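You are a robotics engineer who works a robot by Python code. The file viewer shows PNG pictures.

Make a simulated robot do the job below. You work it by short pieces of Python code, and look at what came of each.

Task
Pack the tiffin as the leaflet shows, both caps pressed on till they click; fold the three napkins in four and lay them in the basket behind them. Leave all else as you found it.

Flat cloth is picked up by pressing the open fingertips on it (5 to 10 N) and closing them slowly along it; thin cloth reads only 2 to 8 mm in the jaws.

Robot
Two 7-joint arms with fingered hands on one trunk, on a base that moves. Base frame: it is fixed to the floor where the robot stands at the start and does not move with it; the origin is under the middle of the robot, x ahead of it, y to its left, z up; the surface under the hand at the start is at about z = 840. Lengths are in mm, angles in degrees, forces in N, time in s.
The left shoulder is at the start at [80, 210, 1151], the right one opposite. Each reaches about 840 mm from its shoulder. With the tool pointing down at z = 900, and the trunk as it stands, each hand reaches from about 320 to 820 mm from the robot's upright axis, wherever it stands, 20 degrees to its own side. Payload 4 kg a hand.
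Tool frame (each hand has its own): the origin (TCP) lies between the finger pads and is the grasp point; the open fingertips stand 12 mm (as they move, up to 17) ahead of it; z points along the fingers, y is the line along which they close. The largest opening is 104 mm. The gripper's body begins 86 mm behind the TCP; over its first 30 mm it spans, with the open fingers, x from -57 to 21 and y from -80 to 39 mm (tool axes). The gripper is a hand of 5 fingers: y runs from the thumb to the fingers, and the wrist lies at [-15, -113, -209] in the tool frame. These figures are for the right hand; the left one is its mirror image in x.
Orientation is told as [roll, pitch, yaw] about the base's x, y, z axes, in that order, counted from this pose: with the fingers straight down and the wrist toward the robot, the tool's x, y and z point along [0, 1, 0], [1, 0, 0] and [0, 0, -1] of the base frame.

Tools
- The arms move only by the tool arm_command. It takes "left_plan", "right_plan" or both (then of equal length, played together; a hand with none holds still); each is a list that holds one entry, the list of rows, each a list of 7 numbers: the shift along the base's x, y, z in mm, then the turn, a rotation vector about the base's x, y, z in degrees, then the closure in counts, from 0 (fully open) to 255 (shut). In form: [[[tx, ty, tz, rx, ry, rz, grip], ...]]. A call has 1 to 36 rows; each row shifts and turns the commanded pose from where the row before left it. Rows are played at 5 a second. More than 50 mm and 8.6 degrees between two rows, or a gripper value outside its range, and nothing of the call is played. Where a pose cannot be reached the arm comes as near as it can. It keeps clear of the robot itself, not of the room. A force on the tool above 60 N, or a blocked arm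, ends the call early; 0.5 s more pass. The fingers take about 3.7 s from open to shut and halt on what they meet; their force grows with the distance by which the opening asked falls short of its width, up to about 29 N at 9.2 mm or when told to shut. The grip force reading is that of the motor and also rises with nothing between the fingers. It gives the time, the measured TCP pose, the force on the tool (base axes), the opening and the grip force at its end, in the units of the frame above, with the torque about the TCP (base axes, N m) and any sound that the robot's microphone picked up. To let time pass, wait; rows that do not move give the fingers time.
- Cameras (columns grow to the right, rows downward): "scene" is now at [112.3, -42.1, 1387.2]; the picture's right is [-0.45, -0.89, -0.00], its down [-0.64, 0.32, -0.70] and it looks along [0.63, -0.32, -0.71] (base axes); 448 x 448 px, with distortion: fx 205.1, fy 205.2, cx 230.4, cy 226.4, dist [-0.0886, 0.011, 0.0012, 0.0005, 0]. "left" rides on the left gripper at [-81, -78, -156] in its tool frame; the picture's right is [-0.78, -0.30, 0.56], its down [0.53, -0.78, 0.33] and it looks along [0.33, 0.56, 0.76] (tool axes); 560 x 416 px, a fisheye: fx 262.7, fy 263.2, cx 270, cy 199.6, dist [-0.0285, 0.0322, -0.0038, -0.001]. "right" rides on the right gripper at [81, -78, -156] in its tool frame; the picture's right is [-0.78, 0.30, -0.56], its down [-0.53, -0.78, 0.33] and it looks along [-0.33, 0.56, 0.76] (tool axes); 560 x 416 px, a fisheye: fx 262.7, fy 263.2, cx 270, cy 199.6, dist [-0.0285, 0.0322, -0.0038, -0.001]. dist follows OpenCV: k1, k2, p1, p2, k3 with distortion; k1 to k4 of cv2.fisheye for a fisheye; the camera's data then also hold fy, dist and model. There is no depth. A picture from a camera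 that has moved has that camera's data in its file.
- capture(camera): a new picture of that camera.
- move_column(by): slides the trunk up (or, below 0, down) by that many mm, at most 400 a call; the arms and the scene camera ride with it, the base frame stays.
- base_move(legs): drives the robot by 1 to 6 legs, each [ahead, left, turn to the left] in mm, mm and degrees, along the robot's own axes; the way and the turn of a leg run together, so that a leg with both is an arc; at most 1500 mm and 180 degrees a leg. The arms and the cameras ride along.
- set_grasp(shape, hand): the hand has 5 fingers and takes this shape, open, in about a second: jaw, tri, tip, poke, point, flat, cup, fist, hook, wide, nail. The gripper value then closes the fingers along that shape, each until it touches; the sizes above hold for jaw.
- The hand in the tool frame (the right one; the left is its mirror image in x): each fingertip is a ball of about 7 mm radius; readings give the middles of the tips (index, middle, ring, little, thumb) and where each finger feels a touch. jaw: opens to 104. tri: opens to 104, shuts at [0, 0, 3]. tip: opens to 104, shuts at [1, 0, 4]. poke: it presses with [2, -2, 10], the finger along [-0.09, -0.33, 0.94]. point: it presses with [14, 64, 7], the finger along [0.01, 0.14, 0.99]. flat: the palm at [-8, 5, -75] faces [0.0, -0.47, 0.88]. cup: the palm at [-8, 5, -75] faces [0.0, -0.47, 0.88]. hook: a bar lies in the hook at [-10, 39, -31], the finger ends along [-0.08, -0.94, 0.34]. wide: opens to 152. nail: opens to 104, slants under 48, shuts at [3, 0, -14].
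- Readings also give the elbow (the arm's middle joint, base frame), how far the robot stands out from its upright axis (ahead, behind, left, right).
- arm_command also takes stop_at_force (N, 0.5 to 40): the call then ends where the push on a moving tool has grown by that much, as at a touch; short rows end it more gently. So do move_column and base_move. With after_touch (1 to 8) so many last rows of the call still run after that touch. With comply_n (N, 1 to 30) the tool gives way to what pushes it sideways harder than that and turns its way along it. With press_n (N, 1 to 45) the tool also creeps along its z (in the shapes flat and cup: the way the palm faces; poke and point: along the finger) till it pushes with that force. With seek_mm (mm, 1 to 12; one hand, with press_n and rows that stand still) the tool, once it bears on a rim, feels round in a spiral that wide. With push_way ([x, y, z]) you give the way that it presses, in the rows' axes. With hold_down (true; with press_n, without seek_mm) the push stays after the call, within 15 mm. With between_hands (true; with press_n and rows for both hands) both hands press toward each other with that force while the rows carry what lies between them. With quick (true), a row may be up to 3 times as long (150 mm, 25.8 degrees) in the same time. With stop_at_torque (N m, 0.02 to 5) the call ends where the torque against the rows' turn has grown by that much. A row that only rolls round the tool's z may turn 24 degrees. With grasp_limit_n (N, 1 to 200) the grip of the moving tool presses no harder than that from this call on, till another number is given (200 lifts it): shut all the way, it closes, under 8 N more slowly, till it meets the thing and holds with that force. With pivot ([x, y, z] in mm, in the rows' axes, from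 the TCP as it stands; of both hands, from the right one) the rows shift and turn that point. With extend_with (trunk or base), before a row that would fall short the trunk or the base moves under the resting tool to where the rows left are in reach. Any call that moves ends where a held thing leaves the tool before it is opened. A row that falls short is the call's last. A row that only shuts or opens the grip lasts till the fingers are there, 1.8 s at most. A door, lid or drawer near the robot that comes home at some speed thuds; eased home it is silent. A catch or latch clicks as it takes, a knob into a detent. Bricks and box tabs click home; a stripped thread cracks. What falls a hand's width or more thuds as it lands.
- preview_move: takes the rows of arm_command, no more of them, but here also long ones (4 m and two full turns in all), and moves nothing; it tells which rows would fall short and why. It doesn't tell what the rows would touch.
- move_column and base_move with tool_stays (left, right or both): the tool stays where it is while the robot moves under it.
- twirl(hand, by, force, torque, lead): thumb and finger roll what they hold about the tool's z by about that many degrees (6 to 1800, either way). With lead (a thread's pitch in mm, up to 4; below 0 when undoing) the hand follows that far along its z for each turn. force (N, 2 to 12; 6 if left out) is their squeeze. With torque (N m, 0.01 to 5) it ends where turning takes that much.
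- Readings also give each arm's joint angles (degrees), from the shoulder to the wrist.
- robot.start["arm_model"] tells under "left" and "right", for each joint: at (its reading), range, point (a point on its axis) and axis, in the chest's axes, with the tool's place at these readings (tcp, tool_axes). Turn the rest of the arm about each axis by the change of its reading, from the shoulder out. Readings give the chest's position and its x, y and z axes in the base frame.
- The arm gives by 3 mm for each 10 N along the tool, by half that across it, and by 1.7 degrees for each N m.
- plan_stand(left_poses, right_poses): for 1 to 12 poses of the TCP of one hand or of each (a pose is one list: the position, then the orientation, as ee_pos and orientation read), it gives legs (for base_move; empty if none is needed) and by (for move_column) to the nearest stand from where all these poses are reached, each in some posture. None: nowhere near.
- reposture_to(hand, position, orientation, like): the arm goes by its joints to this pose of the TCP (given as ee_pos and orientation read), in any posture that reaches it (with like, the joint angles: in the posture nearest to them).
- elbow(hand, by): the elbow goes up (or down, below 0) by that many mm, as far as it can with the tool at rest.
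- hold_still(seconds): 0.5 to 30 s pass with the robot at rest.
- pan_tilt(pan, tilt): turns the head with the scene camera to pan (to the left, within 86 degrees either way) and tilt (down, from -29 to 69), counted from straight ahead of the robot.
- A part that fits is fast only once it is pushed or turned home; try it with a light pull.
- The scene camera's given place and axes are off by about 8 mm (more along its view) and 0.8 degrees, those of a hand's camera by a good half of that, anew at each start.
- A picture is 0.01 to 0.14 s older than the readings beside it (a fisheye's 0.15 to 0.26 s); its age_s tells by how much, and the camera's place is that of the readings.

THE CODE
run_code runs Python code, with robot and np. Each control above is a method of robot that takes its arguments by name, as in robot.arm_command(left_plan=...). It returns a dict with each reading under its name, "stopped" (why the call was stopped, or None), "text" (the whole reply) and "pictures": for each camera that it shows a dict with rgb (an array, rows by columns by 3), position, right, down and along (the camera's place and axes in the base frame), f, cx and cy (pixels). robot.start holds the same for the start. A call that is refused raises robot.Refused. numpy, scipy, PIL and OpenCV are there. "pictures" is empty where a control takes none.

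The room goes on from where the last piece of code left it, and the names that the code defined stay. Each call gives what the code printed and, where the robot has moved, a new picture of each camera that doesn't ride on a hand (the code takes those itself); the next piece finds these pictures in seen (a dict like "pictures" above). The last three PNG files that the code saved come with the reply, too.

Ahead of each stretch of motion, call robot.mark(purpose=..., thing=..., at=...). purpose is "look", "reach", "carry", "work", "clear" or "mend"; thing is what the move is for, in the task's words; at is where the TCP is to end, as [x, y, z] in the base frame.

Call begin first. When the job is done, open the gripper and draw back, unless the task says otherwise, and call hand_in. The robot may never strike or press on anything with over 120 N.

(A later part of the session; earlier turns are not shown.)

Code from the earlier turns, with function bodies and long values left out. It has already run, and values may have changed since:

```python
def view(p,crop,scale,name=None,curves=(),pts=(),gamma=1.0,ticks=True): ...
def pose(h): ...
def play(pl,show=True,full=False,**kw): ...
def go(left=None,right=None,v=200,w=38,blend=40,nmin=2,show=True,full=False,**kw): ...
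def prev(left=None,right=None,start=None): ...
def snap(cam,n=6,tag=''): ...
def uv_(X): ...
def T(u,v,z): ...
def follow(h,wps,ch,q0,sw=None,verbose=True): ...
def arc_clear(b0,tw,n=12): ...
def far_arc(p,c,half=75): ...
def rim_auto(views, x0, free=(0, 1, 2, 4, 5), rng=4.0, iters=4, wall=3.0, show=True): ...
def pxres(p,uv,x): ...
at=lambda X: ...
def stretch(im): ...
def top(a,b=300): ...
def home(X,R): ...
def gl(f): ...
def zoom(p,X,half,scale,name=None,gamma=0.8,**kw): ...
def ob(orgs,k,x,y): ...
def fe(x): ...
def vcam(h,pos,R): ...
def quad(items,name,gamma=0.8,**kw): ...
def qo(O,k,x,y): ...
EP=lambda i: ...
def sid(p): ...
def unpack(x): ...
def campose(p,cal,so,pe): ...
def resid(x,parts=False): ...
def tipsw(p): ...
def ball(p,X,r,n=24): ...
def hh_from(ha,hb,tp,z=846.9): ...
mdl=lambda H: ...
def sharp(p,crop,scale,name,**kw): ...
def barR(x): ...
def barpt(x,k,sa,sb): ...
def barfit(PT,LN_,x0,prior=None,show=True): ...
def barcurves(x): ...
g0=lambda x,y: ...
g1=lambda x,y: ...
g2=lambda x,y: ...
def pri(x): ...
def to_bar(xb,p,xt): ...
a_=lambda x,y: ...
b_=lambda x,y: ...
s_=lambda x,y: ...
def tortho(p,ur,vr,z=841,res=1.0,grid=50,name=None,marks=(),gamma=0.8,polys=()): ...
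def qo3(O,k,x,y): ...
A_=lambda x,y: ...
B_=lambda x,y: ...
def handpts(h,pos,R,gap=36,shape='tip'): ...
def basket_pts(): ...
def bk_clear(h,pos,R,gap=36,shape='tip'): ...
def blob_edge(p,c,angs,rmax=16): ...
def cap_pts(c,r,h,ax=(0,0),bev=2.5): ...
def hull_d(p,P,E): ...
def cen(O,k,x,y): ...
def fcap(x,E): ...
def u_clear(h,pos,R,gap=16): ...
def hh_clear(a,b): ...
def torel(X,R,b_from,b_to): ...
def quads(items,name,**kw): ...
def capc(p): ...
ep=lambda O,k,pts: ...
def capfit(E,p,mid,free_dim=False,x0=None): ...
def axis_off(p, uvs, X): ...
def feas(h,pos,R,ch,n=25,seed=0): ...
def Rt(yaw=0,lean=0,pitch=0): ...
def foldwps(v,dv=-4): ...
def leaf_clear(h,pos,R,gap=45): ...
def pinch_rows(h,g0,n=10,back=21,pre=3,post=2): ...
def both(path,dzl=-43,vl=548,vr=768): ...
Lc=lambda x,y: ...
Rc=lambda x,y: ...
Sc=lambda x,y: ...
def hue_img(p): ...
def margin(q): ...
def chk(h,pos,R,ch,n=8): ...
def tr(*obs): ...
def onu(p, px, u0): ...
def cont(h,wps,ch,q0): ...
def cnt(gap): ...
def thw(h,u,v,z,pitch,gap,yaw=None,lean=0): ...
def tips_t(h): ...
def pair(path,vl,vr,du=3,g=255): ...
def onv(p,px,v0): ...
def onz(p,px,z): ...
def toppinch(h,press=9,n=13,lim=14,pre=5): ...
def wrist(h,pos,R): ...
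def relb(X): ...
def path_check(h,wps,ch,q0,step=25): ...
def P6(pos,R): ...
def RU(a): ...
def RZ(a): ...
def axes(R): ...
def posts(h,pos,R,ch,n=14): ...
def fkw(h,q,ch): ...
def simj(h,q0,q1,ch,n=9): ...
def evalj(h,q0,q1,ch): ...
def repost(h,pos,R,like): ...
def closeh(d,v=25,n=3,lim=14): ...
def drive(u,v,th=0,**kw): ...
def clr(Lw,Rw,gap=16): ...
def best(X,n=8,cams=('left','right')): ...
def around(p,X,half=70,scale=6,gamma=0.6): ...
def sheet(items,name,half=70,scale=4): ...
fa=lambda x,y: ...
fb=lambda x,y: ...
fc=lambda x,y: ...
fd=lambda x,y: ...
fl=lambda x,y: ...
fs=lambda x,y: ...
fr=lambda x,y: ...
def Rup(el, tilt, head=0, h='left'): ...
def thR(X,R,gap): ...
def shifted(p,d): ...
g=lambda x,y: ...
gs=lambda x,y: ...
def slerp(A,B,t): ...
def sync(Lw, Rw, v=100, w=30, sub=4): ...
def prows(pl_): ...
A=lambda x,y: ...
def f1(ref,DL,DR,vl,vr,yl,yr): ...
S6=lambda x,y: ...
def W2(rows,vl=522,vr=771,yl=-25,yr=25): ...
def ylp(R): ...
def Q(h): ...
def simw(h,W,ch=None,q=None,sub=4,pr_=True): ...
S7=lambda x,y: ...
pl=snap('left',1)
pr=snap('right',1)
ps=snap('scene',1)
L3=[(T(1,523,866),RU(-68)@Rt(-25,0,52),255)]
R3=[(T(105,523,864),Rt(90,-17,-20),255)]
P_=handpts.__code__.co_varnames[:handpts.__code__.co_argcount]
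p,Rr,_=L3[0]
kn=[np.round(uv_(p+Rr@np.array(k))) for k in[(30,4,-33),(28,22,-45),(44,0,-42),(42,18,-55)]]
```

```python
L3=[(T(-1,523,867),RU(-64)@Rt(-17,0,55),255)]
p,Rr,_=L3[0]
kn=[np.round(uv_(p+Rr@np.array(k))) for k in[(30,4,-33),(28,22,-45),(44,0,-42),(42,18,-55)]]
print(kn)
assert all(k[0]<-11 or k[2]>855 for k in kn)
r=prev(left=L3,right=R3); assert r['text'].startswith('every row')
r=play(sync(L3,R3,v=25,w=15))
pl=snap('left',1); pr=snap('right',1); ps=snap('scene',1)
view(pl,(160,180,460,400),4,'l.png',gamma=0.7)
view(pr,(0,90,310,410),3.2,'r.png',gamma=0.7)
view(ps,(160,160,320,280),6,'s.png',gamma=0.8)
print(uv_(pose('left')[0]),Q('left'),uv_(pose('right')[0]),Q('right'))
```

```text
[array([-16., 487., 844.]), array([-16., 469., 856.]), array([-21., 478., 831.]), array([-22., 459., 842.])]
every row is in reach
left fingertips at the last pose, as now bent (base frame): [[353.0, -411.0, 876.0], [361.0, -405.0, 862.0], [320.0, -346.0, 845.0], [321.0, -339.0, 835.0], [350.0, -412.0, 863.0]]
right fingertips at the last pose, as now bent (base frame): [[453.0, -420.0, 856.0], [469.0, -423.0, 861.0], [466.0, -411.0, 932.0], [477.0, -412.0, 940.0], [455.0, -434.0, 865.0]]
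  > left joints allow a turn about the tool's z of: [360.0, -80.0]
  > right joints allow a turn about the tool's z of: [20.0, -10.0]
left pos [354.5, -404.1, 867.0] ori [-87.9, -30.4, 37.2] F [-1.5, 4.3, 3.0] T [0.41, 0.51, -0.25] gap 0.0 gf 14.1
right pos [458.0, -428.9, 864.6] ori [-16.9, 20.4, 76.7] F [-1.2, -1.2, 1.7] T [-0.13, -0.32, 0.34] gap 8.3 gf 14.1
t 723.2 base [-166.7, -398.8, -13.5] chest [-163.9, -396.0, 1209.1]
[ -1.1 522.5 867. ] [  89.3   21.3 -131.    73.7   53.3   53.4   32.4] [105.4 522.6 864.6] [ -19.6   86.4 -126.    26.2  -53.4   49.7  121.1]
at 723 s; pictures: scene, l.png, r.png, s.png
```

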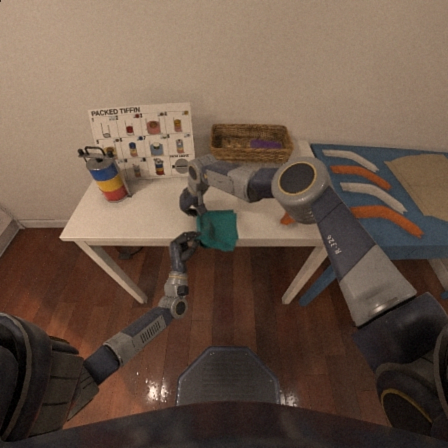

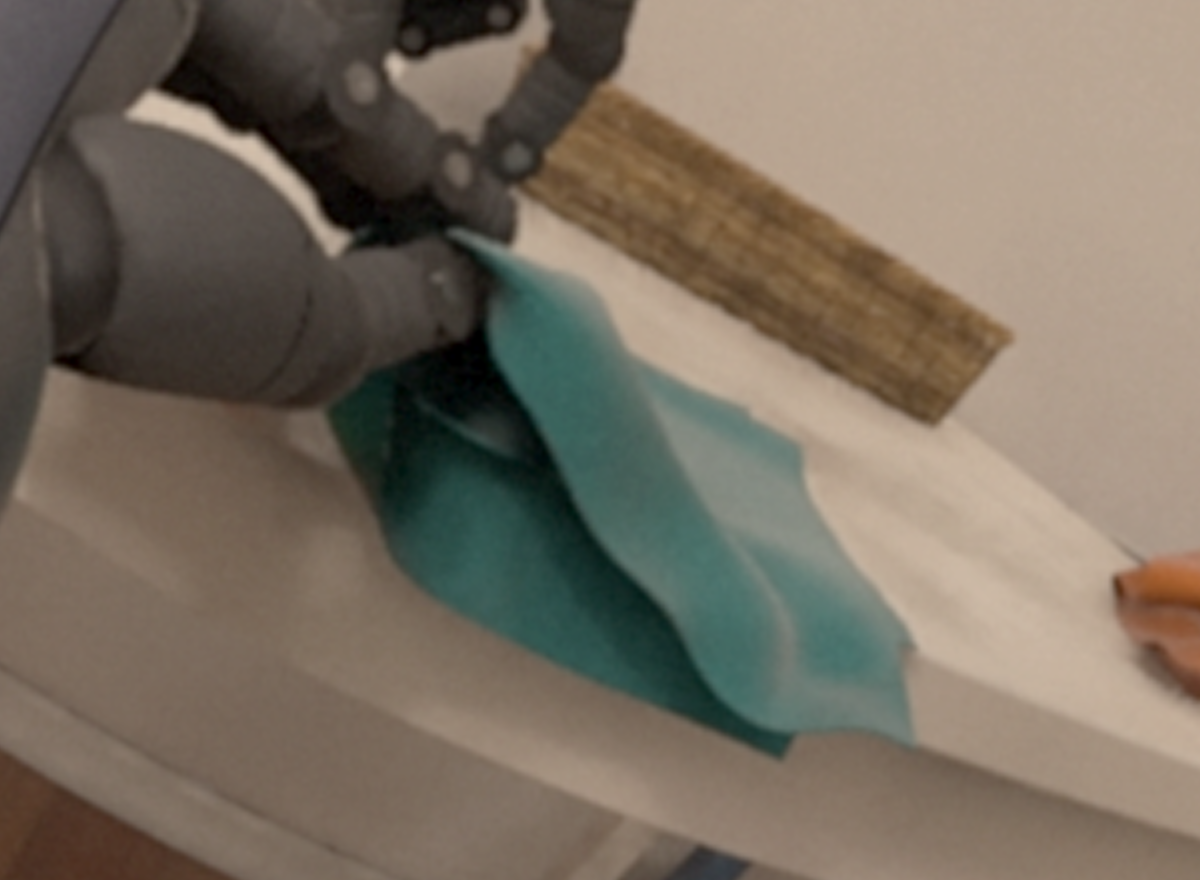

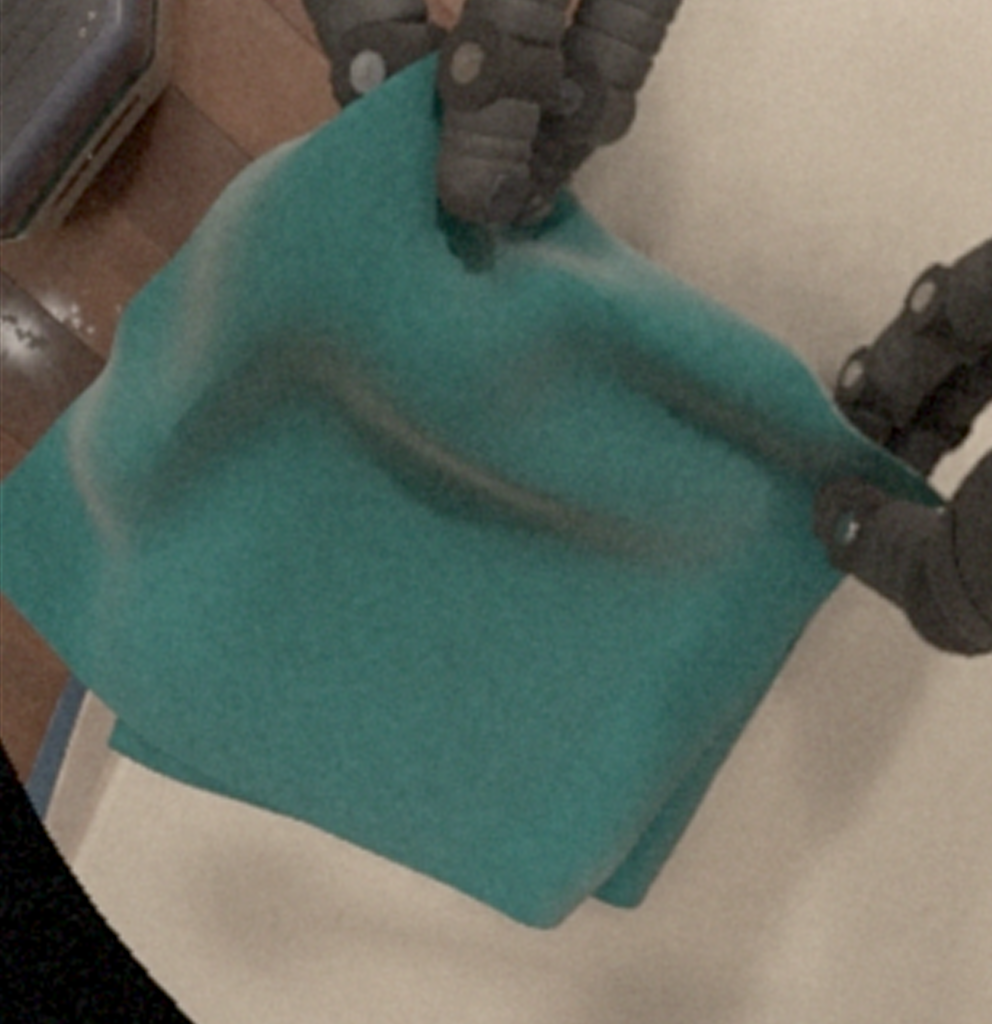

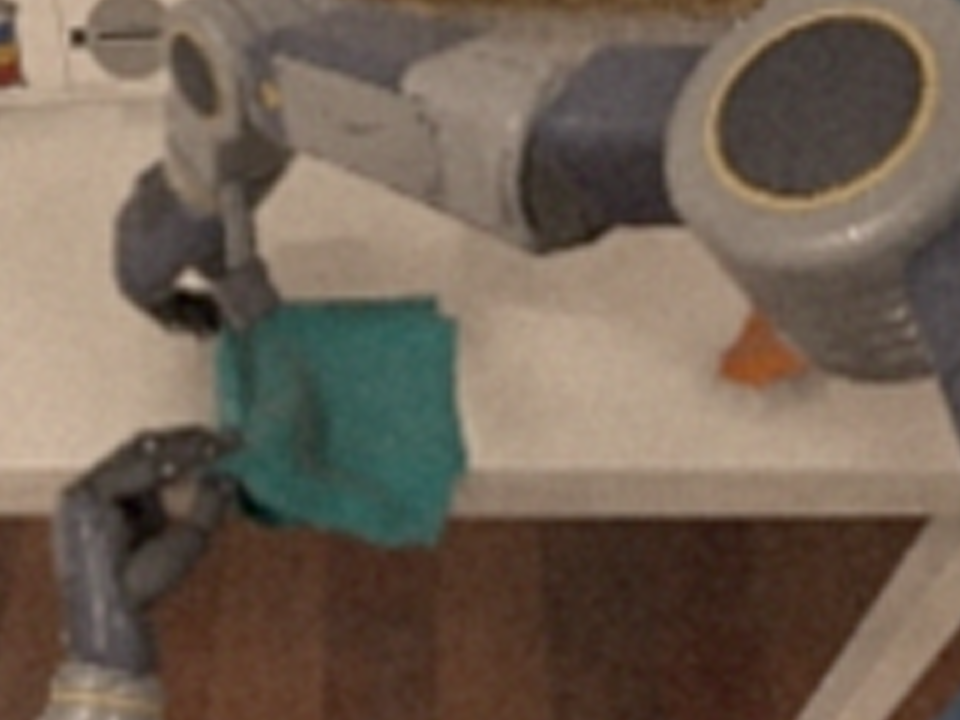

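```python
Pr=lambda x,y:(x/3.2,90+y/3.2); Pl=lambda x,y:(160+x/4,180+y/4)
print('up far',tr((pr,Pr(548,928)),(ps,S6(457,320))))
print('low far',tr((pr,Pr(635,908)),(ps,S6(436,297))))
print('up near',tr((ps,S6(434,545)),(pl,Pl(914,745))))
print('A left corner',tr((pr,Pr(110,745)),(pl,Pl(916,647)),(ps,S6(467,465))))
print('B left corner',[np.round(onv(pl,Pl(782,759),v)) for v in(630,640,650,660)])
print('inner hem',[np.round(onz(pl,Pl(*p),846)) for p in[(420,403),(470,440),(525,460)]])
tortho(pr,(-70,170),(490,720),z=848,res=0.25,grid=25,name='o.png')
```

```text
up far (array([114.8, 658. , 849.6]), [array([1.1, 0.8]), array([-0. ,  0.3])])
low far (array([135.9, 644.8, 848.1]), [array([0.7, 0.4]), array([0. , 0.2])])
up near (array([-42.6, 644.2, 837.4]), [array([0.2, 0.2]), array([-0.6, -1.1])])
A left corner (array([  4.1, 663.5, 841.9]), [array([2.6, 3.2]), array([-0.5, -3.2]), array([0.2, 1.4])])
B left corner [array([-33., 630., 819.]), array([-19., 640., 812.]), array([ -5., 650., 805.]), array([  9., 660., 798.])]
inner hem [array([-20., 535., 846.]), array([-24., 545., 846.]), array([-20., 556., 846.])]
at 723 s; pictures: o.png
```

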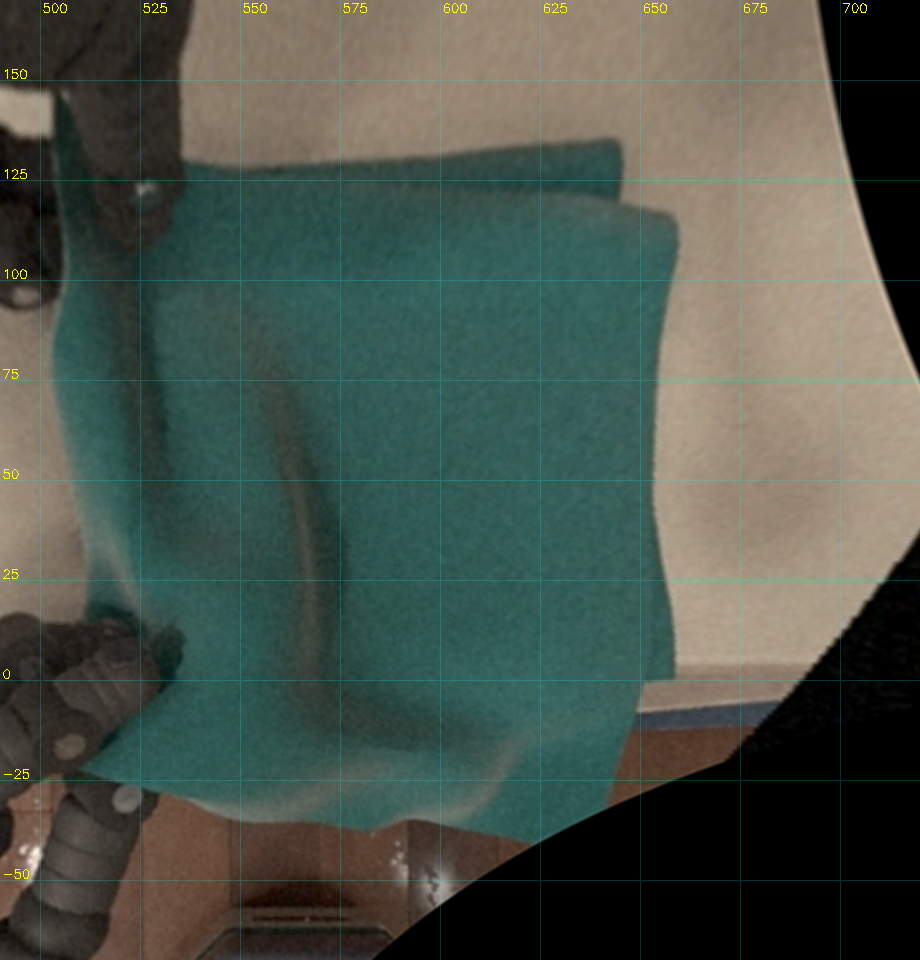

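```python
L4=[(T(-1,575,920),RU(-35)@Rt(-22,0,50),255),(T(-2,640,978),RU(5)@Rt(-25,0,44),255),(T(-3,688,1004),RU(30)@Rt(-25,0,42),255)]
R4=[(T(105,576,920),Rt(90,-12,-13),255),(T(104,638,982),Rt(90,-9,-7),255),(T(103,684,1008),Rt(90,-8,-4),255)]
L5=[(T(-3,678,984),RU(28)@Rt(-25,0,42),255),(T(-3,628,967),RU(12)@Rt(-25,0,44),255),(T(-3,572,918),RU(-8)@Rt(-25,0,48),255),(T(-3,527,866),RU(-27)@Rt(-25,0,54),255)]
R5=[(T(103,674,988),Rt(90,-8,-6),255),(T(103,622,971),Rt(90,-10,-12),255),(T(103,568,920),Rt(90,-13,-18),255),(T(103,526,865),Rt(90,-17,-22),255)]
r=prev(left=L4+L5,right=R4+R5)
clr(L4+L5,R4+R5,0)
simw('left',L4+L5);
```

```text
left hand would fall short: row 7 (row 7: joint 1, 5 at its end (1 is at the shoulder); short by 58.0 mm and 19.0 degrees; another posture of the arm reaches the last pose; with extend_with the robot looks for a place from which the rows are in reach)
left fingertips at the last pose, as now bent (base frame): [[348.0, -419.0, 869.0], [359.0, -407.0, 863.0], [326.0, -343.0, 876.0], [329.0, -332.0, 873.0], [349.0, -412.0, 858.0]]
right fingertips at the last pose, as now bent (base frame): [[450.0, -423.0, 856.0], [466.0, -426.0, 862.0], [464.0, -412.0, 932.0], [474.0, -413.0, 940.0], [452.0, -437.0, 865.0]]
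0 0 bk 423 298 hh 60 umax 145
0 0.33 bk 424 301 hh 63 umax 146
0 0.66 bk 425 307 hh 67 umax 147
0 1 bk 428 314 hh 65 umax 148
1 0 bk 428 314 hh 65 umax 148
1 0.33 bk 429 317 hh 64 umax 148
1 0.66 bk 431 321 hh 58 umax 148
1 1 bk 433 325 hh 54 umax 148
2 0 bk 433 325 hh 54 umax 148
2 0.33 bk 431 322 hh 54 umax 148
2 0.66 bk 430 319 hh 54 umax 148
2 1 bk 429 316 hh 54 umax 148
3 0 bk 429 316 hh 54 umax 148
3 0.33 bk 429 314 hh 56 umax 147
3 0.66 bk 428 312 hh 56 umax 146
3 1 bk 427 311 hh 57 umax 145
4 0 bk 427 311 hh 57 umax 145
4 0.33 bk 426 306 hh 60 umax 144
4 0.66 bk 425 303 hh 63 umax 143
4 1 bk 425 302 hh 63 umax 142
5 0 bk 425 302 hh 63 umax 142
5 0.33 bk 425 303 hh 63 umax 140
5 0.66 bk 427 306 hh 61 umax 138
5 1 bk 430 310 hh 58 umax 137
left [ -1. 575. 920.] [  94.   23. -129.   94.   52.   25.   -1.] err 0.0 margin 13.0
left [ -2. 640. 978.] [ 45.  12. -79. 113. -11. -39.  17.] err 0.0 margin 34.0
left [  -3.  688. 1004.] [  7.  39. -67. 107. -14. -76.  22.] err 0.0 margin 39.0
left [ -3. 678. 984.] [ 13.  34. -69. 108. -17. -70.  23.] err 0.0 margin 39.0
left [ -3. 628. 967.] [ 48.  14. -83. 114. -12. -43.  14.] err 0.0 margin 33.0
left [ -3. 572. 918.] [ 103.   20. -127.  104.   -6.   -3.   29.] err 0.0 margin 4.0
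left [ -3. 527. 866.] [ 101.   23. -129.   82.   19.   34.   25.] err 0.0 margin 6.0
at 723 s; pictures: scene
```

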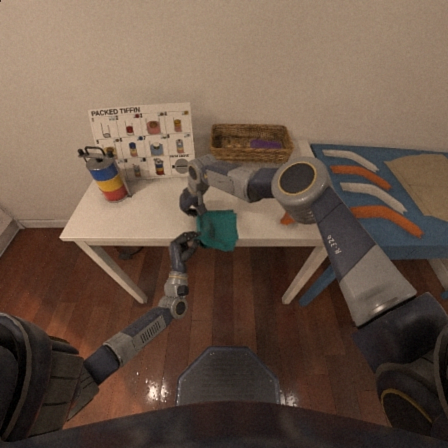

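```python
def var(top,pt,yaw=-25,end=-27):
    L4=[(T(-1,575,920),RU(-35)@Rt(-22,0,50),255),(T(-2,640,978),RU(top*0.5-10)@Rt(yaw,0,pt+2),255),(T(-3,688,1004),RU(top)@Rt(yaw,0,pt),255)]
    L5=[(T(-3,678,984),RU(top)@Rt(yaw,0,pt),255),(T(-3,628,967),RU(top+(end-top)*0.3)@Rt(yaw,0,pt+2),255),(T(-3,572,918),RU(top+(end-top)*0.65)@Rt(yaw,0,(pt+54)/2),255),(T(-3,527,866),RU(end)@Rt(-25,0,54),255)]
    return L4,L5
import io,contextlib
for top,pt,yaw in[(30,34,-25),(20,42,-25),(20,36,-25),(10,42,-25),(0,40,-25),(25,42,-35),(25,36,-35)]:
    L4,L5=var(top,pt,yaw)
    with contextlib.redirect_stdout(io.StringIO()):
        r=prev(left=L4+L5,right=R4+R5)
        pl_=sync(L4+L5,R4+R5,v=110,w=30); n=len(pl_['left']) if isinstance(pl_,dict) else None
        r2=prows(pl_)
    print(top,pt,yaw,r['text'][:90].replace('\n',' '),'|',n,(r2['text'][:90] if isinstance(r2,dict) else r2))
```

```text
30 34 -25 left hand would fall short: row 2, 3, 4, 5 (row 2: joint 5 at its end (1 is at the shoulde | 32 False
20 42 -25 left hand would fall short: row 7 (row 7: joint 1 at its end (1 is at the shoulder); short | 28 False
20 36 -25 left hand would fall short: row 3, 4, 5 (row 3: joint 5 at its end (1 is at the shoulder); | 29 False
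10 42 -25 left hand would fall short: row 7 (row 7: joint 1, 5 at its end (1 is at the shoulder); sh | 26 False
0 40 -25 left hand would fall short: row 7 (row 7: joint 1, 5 at its end (1 is at the shoulder); sh | 25 False
25 42 -35 every row is in reach left fingertips at the last pose, as now bent (base frame): [[348.0, | 30 True
25 36 -35 every row is in reach left fingertips at the last pose, as now bent (base frame): [[348.0, | 31 True
at 723 s; pictures: scene
```

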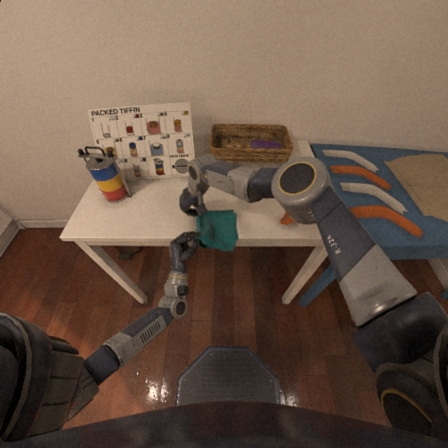

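```python
L4,L5=var(25,40,-35)
robot.mark(purpose="mend",thing="teal napkin (halves lie turned against each other)",at=[float(x) for x in L5[-1][0]])
pl_=sync(L4,R4,v=80,w=28); assert prows(pl_)
r=play(pl_)
pl=snap('left',1); pr=snap('right',1); ps=snap('scene',1)
view(pl,(160,180,460,416),4,'l.png',gamma=0.6)
view(pr,(0,90,310,410),3.2,'r.png',gamma=0.7)
view(ps,(160,130,320,280),6,'s.png',gamma=0.8)
print(uv_(pose('left')[0]),Q('left'),uv_(pose('right')[0]),Q('right'))
pl_=sync(L5,R5,v=60,w=20); print(prows(pl_))
```

```text
every row is in reach
  > left joints allow a turn about the tool's z of: [40.0, -50.0]
  > right joints allow a turn about the tool's z of: [20.0, -40.0]
left pos [313.6, -565.2, 1003.6] ori [22.4, -23.3, -60.2] F [0.9, 3.7, 1.8] T [-0.1, 0.38, -0.3] gap 0.0 gf 13.5
right pos [418.0, -585.8, 1007.8] ori [-8.2, 4.0, 76.5] F [-0.3, 2.3, 0.3] T [-0.48, 0.1, 0.07] gap 8.3 gf 13.8
t 728.4 base [-166.7, -398.8, -13.5] chest [-164.3, -398.3, 1209.1]
[  -3.5  688.7 1003.6] [  94.5  -42.5 -112.5  109.8  -16.   -62.2  -51.7] [ 102.8  684.5 1007.8] [  18.   102.  -110.4   53.3  -40.3   59.6  109.1]
every row is in reach
True
at 729 s; pictures: scene, l.png, r.png, s.png
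```

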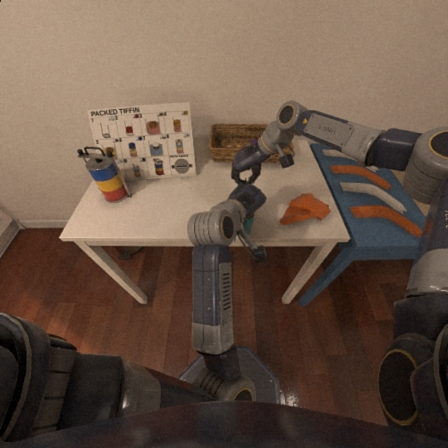

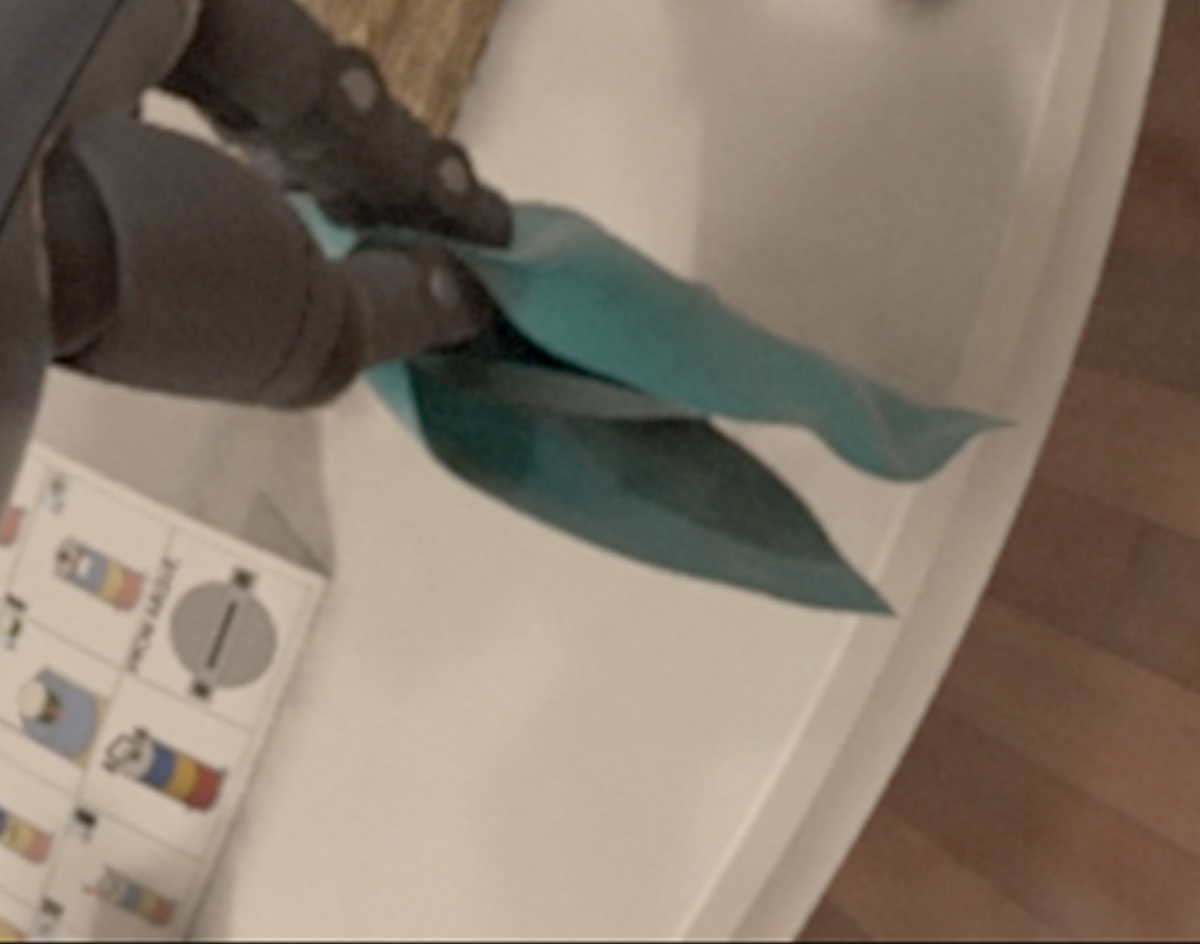

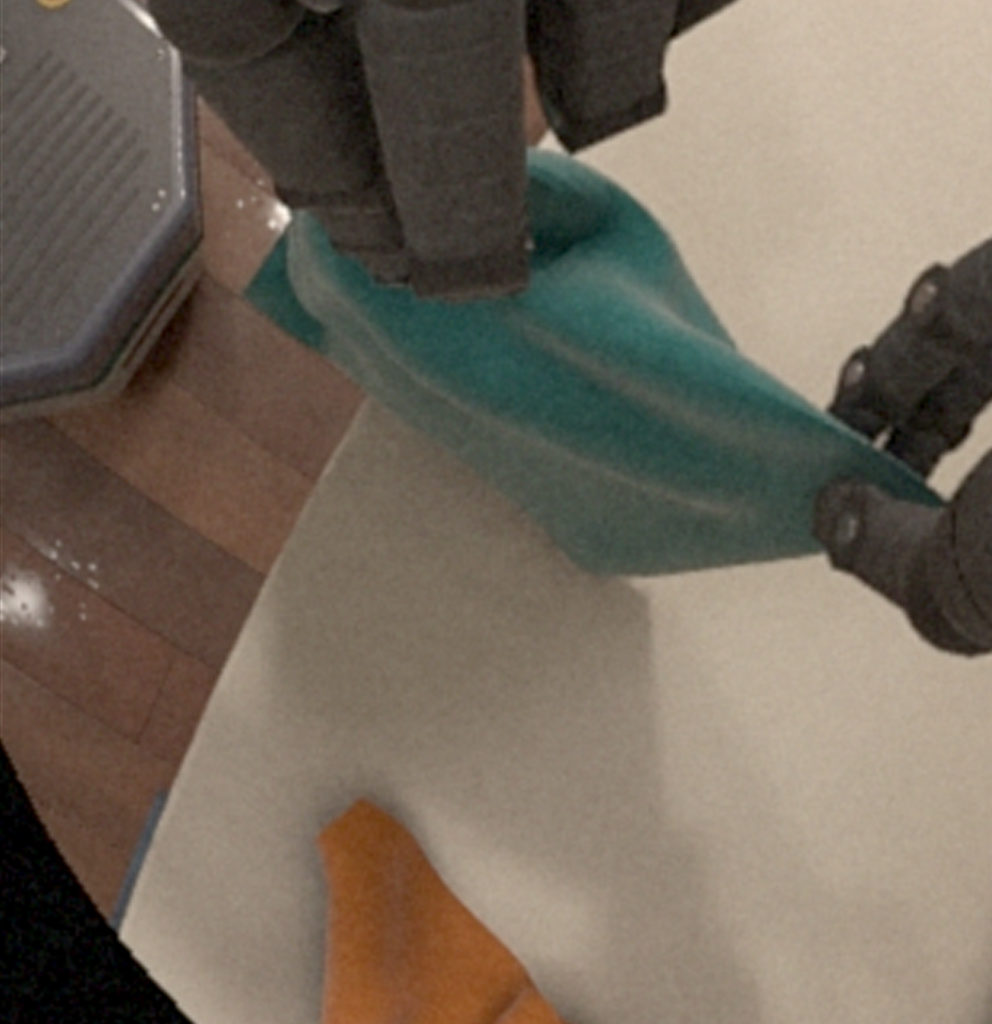

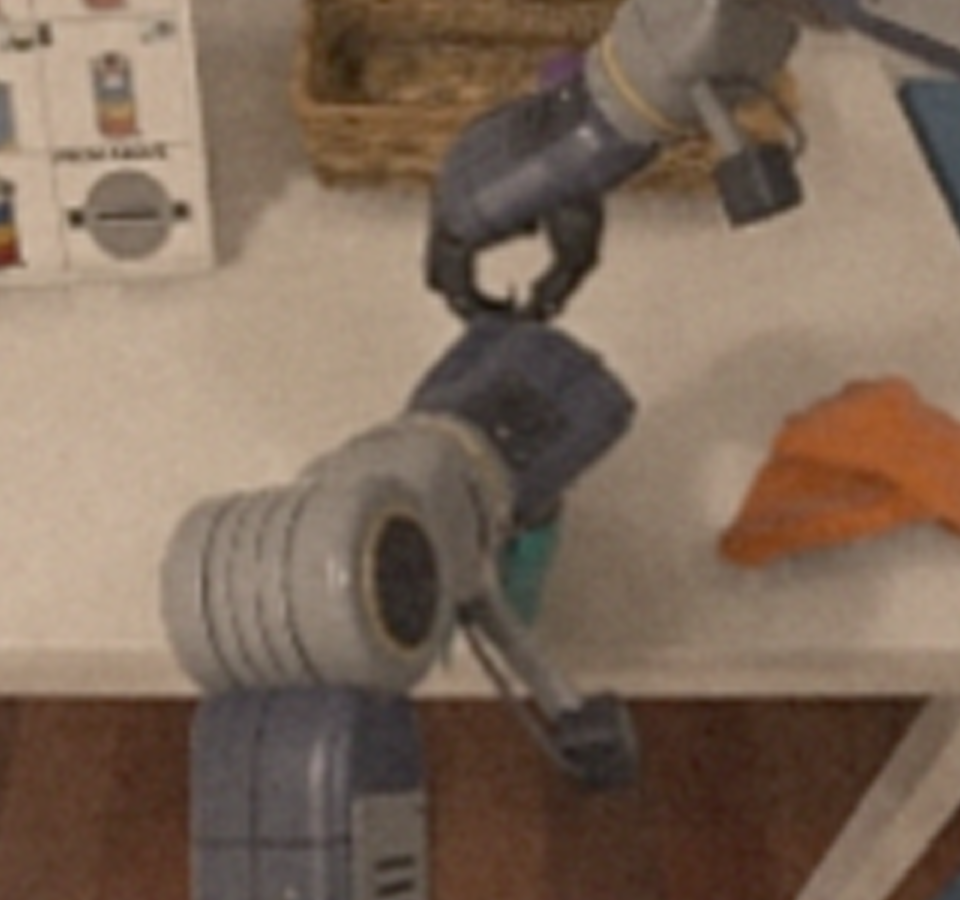

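```python
robot.mark(purpose="work",thing="teal napkin (second fold)",at=[float(x) for x in L5[-1][0]])
r=play(pl_)
pl=snap('left',1); pr=snap('right',1); ps=snap('scene',1)
view(pl,(160,180,460,400),4,'l.png',gamma=0.7)
tortho(pr,(-70,170),(490,720),z=848,res=0.25,grid=25,name='o.png')
view(ps,(160,160,320,280),6,'s.png',gamma=0.8)
print(uv_(pose('left')[0]),Q('left'),uv_(pose('right')[0]),Q('right'))
```

```text
> left joints allow a turn about the tool's z of: [330.0, -140.0]
  > right joints allow a turn about the tool's z of: [20.0, -10.0]
left pos [351.9, -408.3, 866.0] ori [-47.8, -56.6, 1.6] F [-1.2, 4.2, 3.6] T [0.47, 0.59, -0.19] gap 0.0 gf 13.9
right pos [454.9, -432.0, 865.0] ori [-17.0, 21.6, 76.5] F [0.8, 1.0, 0.1] T [-0.49, 0.13, 0.43] gap 8.1 gf 13.6
t 734.1 base [-166.7, -398.7, -13.5] chest [-164.1, -396.9, 1209.1]
[ -2.6 527.2 866. ] [ 84.7 -23.6 -50.7  82.1  99.6 -60.8 -99.7] [103.1 526.3 865. ] [ -19.6   86.7 -125.8   27.1  -55.2   50.3  122.6]
at 734 s; pictures: scene, l.png, o.png, s.png
```

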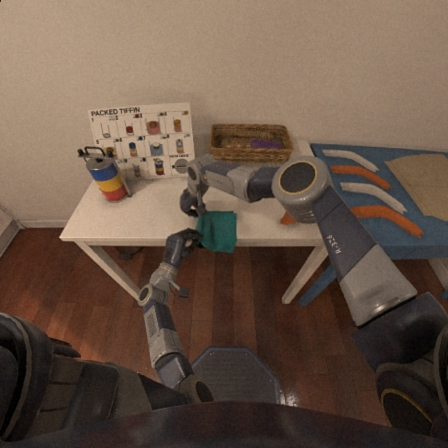

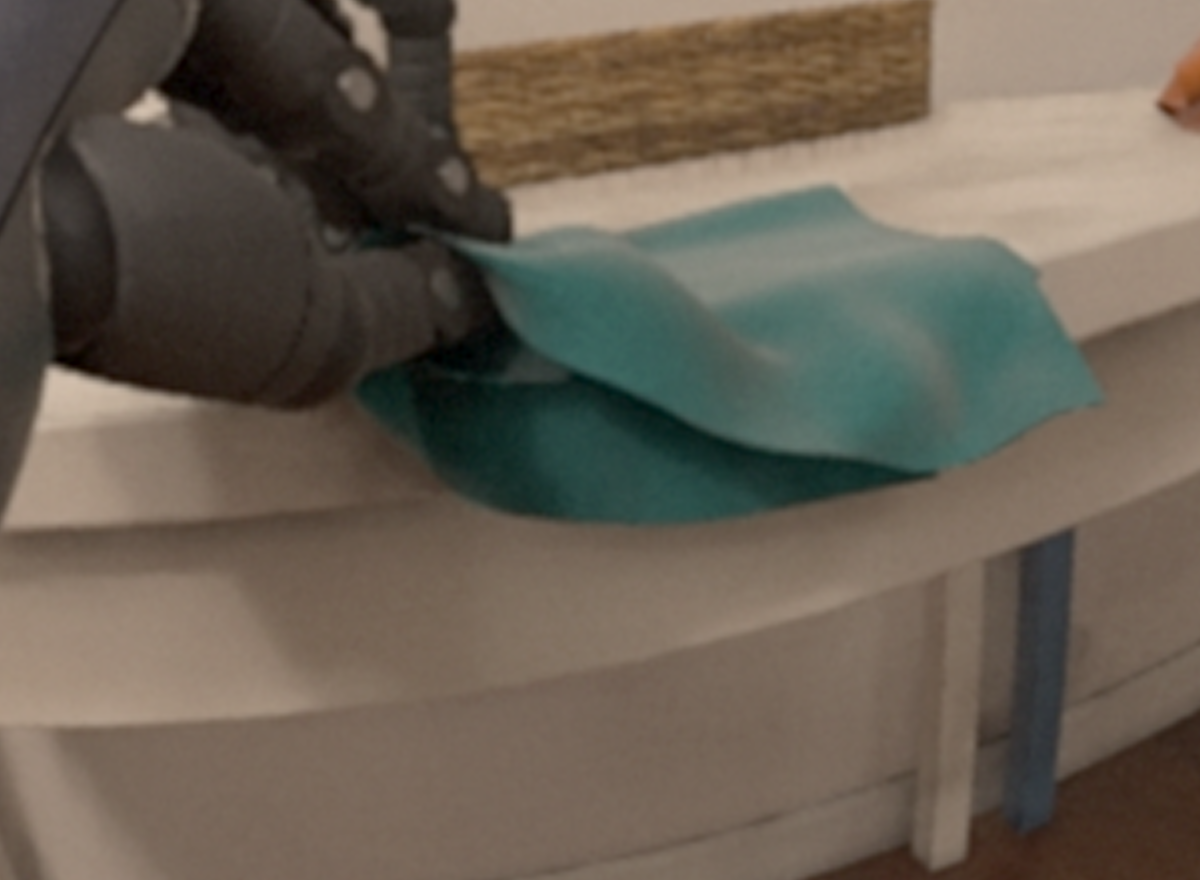

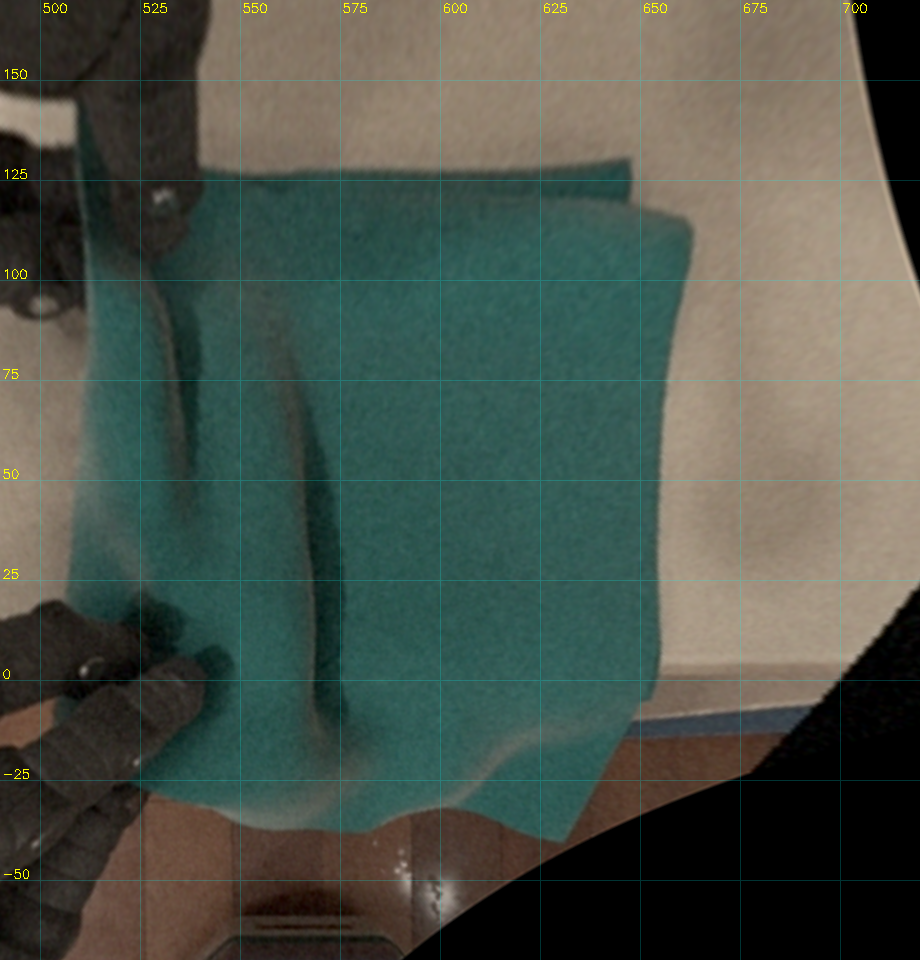

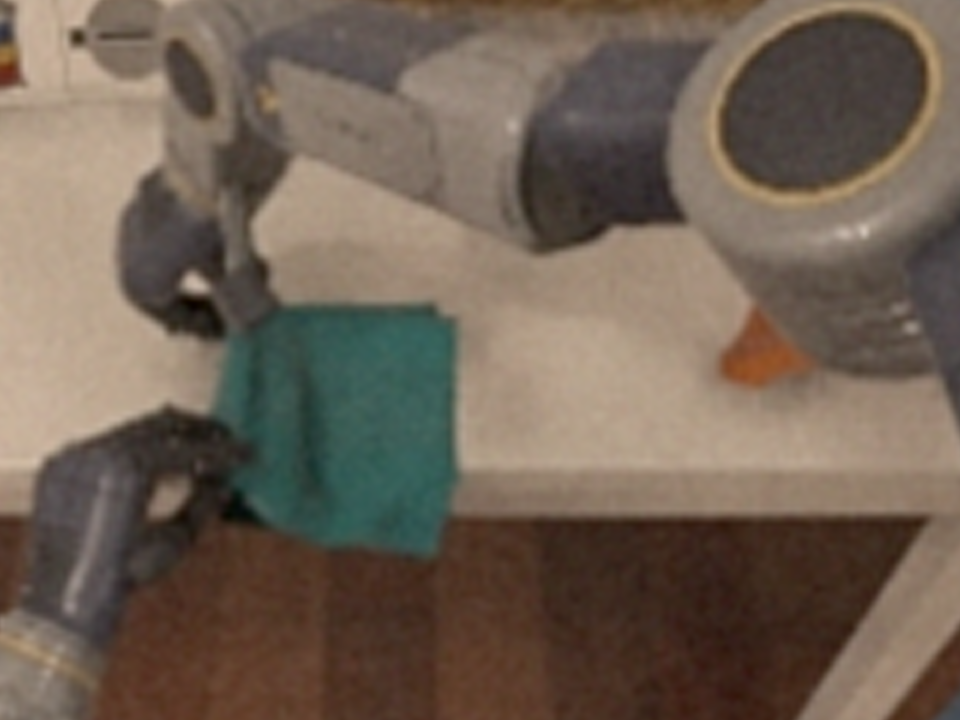

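```python
th=tips_t('left')[4]; print(th)
Rl=pose('left')[1]
Lw=[thR(T(th[0]-2,th[1],th[2]-1),Rl,18),thR(T(th[0]-18,th[1]-3,th[2]-2),Rl,30),thR(T(th[0]-65,th[1]-12,th[2]-4),Rl,36)]
for w in Lw: print(np.round(uv_(w[0])),w[2])
r=prev(left=Lw); assert r['text'].startswith('every row')
robot.mark(purpose="clear",thing="teal napkin (folded in four)",at=[float(x) for x in Lw[-1][0]])
r=go(left=Lw,v=45,blend=6)
pl=snap('left',1); pr=snap('right',1)
view(pl,(160,180,460,400),4,'l.png',gamma=0.7)
tortho(pr,(-70,170),(470,700),z=848,res=0.25,grid=25,name='o.png')
print(uv_(pose('left')[0]),Q('left'),tips_t('right')[[0,1,4]])
```

```text
[ -4.9 530.4 856.7]
[ -0. 526. 871.] 213.0
[-13. 522. 875.] 183.57142857142858
[-58. 513. 876.] 166.8181818181818
every row is in reach
left fingertips at the last pose, as now bent (base frame): [[297.0, -390.0, 878.0], [309.0, -380.0, 872.0], [276.0, -316.0, 886.0], [279.0, -304.0, 882.0], [299.0, -384.0, 867.0]]
  > left joints allow a turn about the tool's z of: [300.0, -160.0]
left pos [300.8, -380.4, 875.2] ori [-47.8, -56.6, 1.6] F [-0.3, 3.9, 1.9] T [0.42, 0.36, -0.28] gap 35.3 gf 0.0
t 737.2 base [-166.7, -398.7, -13.5] chest [-164.3, -396.7, 1209.1]
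[-58.8 511.9 875.2] [ 76.6 -30.  -32.8  90.7  96.1 -71.  -96.6] [[ 96.1 518.8 856.1]
 [112.6 517.7 861.6]
 [101.6 531.8 865.3]]
at 737 s; pictures: scene, l.png, o.png
```

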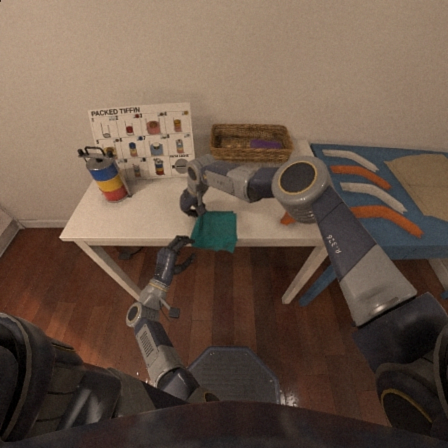

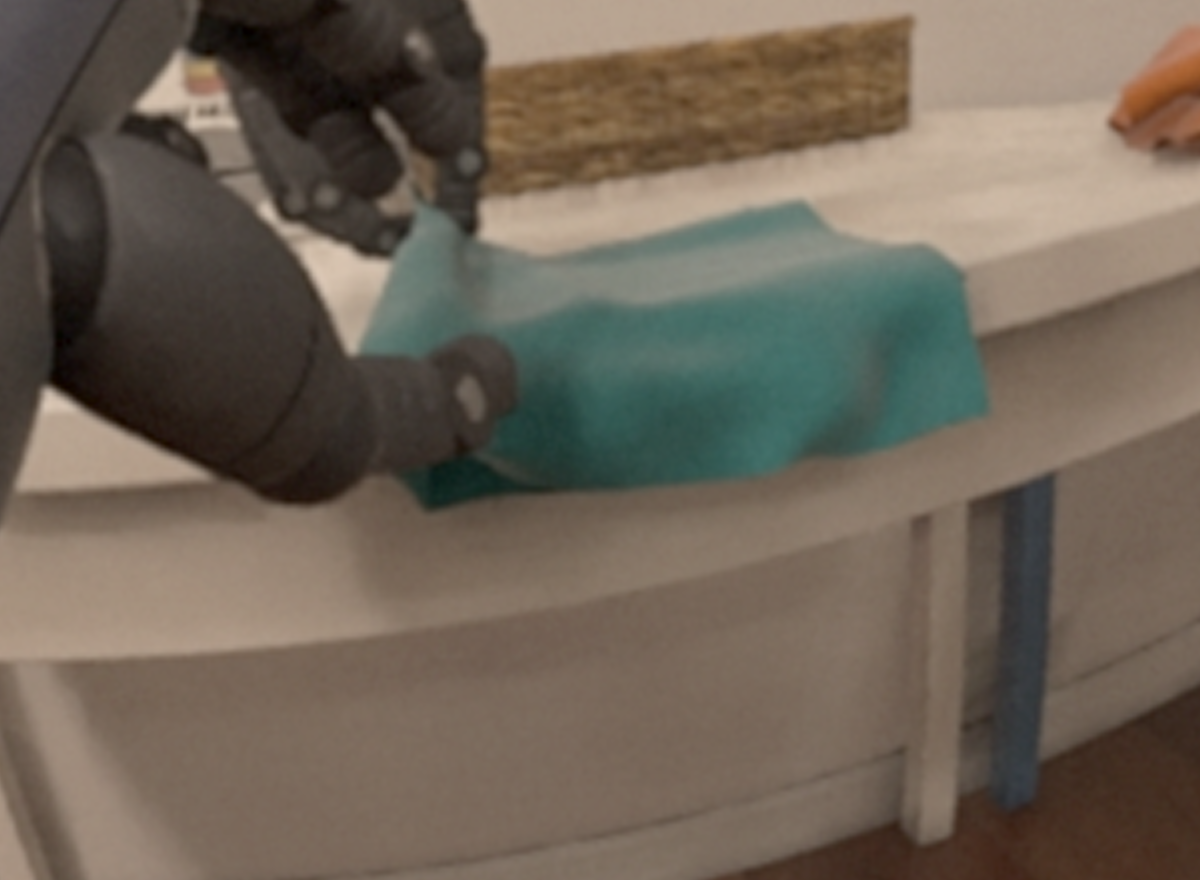

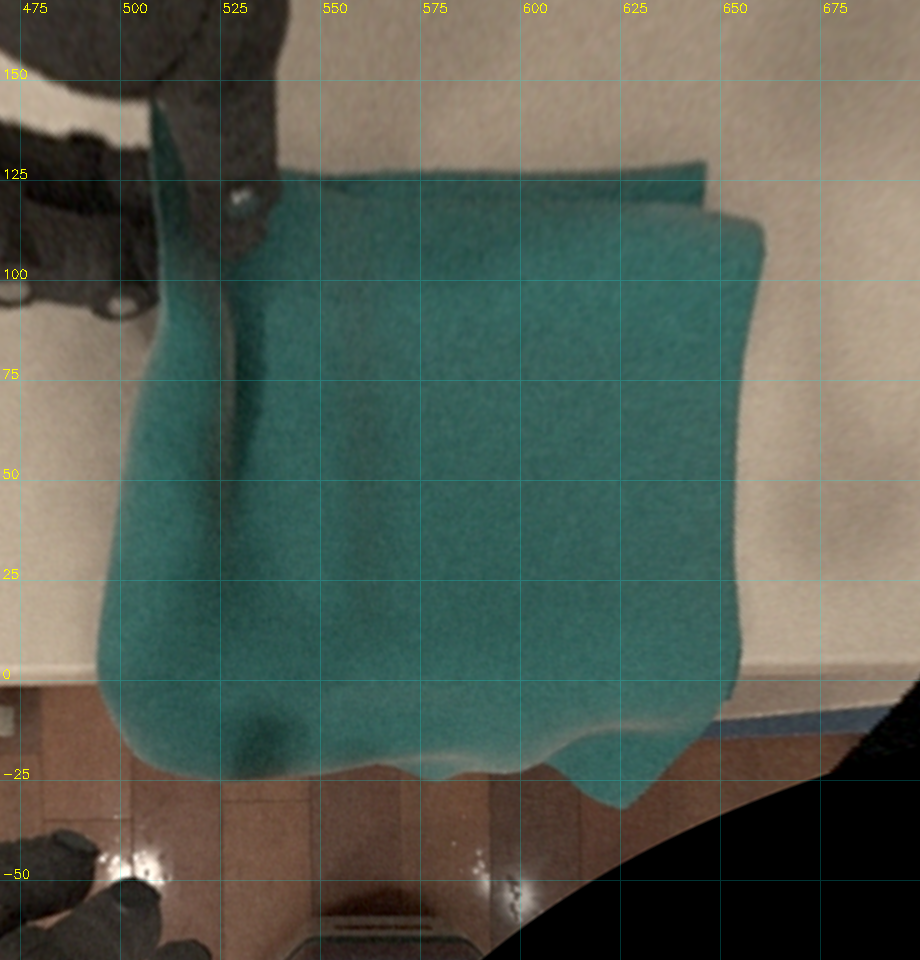

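```python
Rw=[(T(103,527,871),Rt(90,-17,-20),cnt(28)),(T(100,532,905),Rt(88,-15,-14),cnt(42)),(T(60,620,945),Rt(65,-8,10),cnt(55)),(T(10,715,925),Rt(35,0,42),cnt(70))]
r=prev(right=Rw); assert r['text'].startswith('every row')
r=go(right=Rw[:2],v=40,blend=6)
ps=snap('scene',1); pr=snap('right',1)
tortho(pr,(-70,170),(470,700),z=848,res=0.25,grid=25,name='o.png')
r=go(right=Rw[2:],v=150,w=45,blend=30)
r=drive(-596,570,0)
ps=snap('scene',1); pl=snap('left',1); pr=snap('right',1)
view(ps,(160,130,320,280),6,'s.png',gamma=0.8)
view(pr,(0,0,560,416),2,'r.png',gamma=0.7)
print(uv_(pose('left')[0]),Q('left'),uv_(pose('right')[0]),Q('right'))
```

```text
every row is in reach
right fingertips at the last pose, as now bent (base frame): [[326.0, -583.0, 929.0], [332.0, -599.0, 929.0], [285.0, -634.0, 971.0], [287.0, -647.0, 973.0], [317.0, -593.0, 921.0]]
  > right joints allow a turn about the tool's z of: [20.0, -20.0]
right pos [450.8, -437.4, 905.1] ori [-15.2, 14.3, 74.7] F [-1.2, 1.7, -0.5] T [-0.43, -0.09, 0.21] gap 42.1 gf 0.0
t 740.0 base [-166.7, -398.8, -13.5] chest [-164.3, -397.0, 1209.1]
  > right joints allow a turn about the tool's z of: [160.0, -60.0]
right pos [320.4, -593.4, 925.1] ori [-0.1, -42.0, 21.8] F [0.4, 2.6, -0.7] T [-0.27, 0.12, 0.06] gap 69.2 gf 0.0
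t 743.3 base [-166.7, -398.7, -13.5] chest [-165.3, -398.1, 1209.8]
left pos [232.9, -294.7, 876.0] ori [-48.2, -56.7, 2.1] F [-1.1, 4.6, 2.6] T [0.32, 0.39, -0.29] gap 35.4 gf 0.0
right pos [252.8, -506.1, 924.8] ori [0.1, -42.0, 21.7] F [-0.1, 3.1, -1.4] T [-0.16, -0.19, -0.06] gap 69.2 gf 0.0
t 745.1 base [-234.2, -309.9, -13.2] chest [-233.4, -311.7, 1209.8]
base [-595.6  567.3] 0.2
[-144.7  444.2  876. ] [ 76.8 -29.8 -33.2  90.3  96.5 -70.9 -96.7] [-76.4 645.3 924.8] [  53.3   78.6 -129.4  105.1  -58.8  -34.4  135. ]
at 745 s; pictures: scene, o.png, s.png, r.png
```

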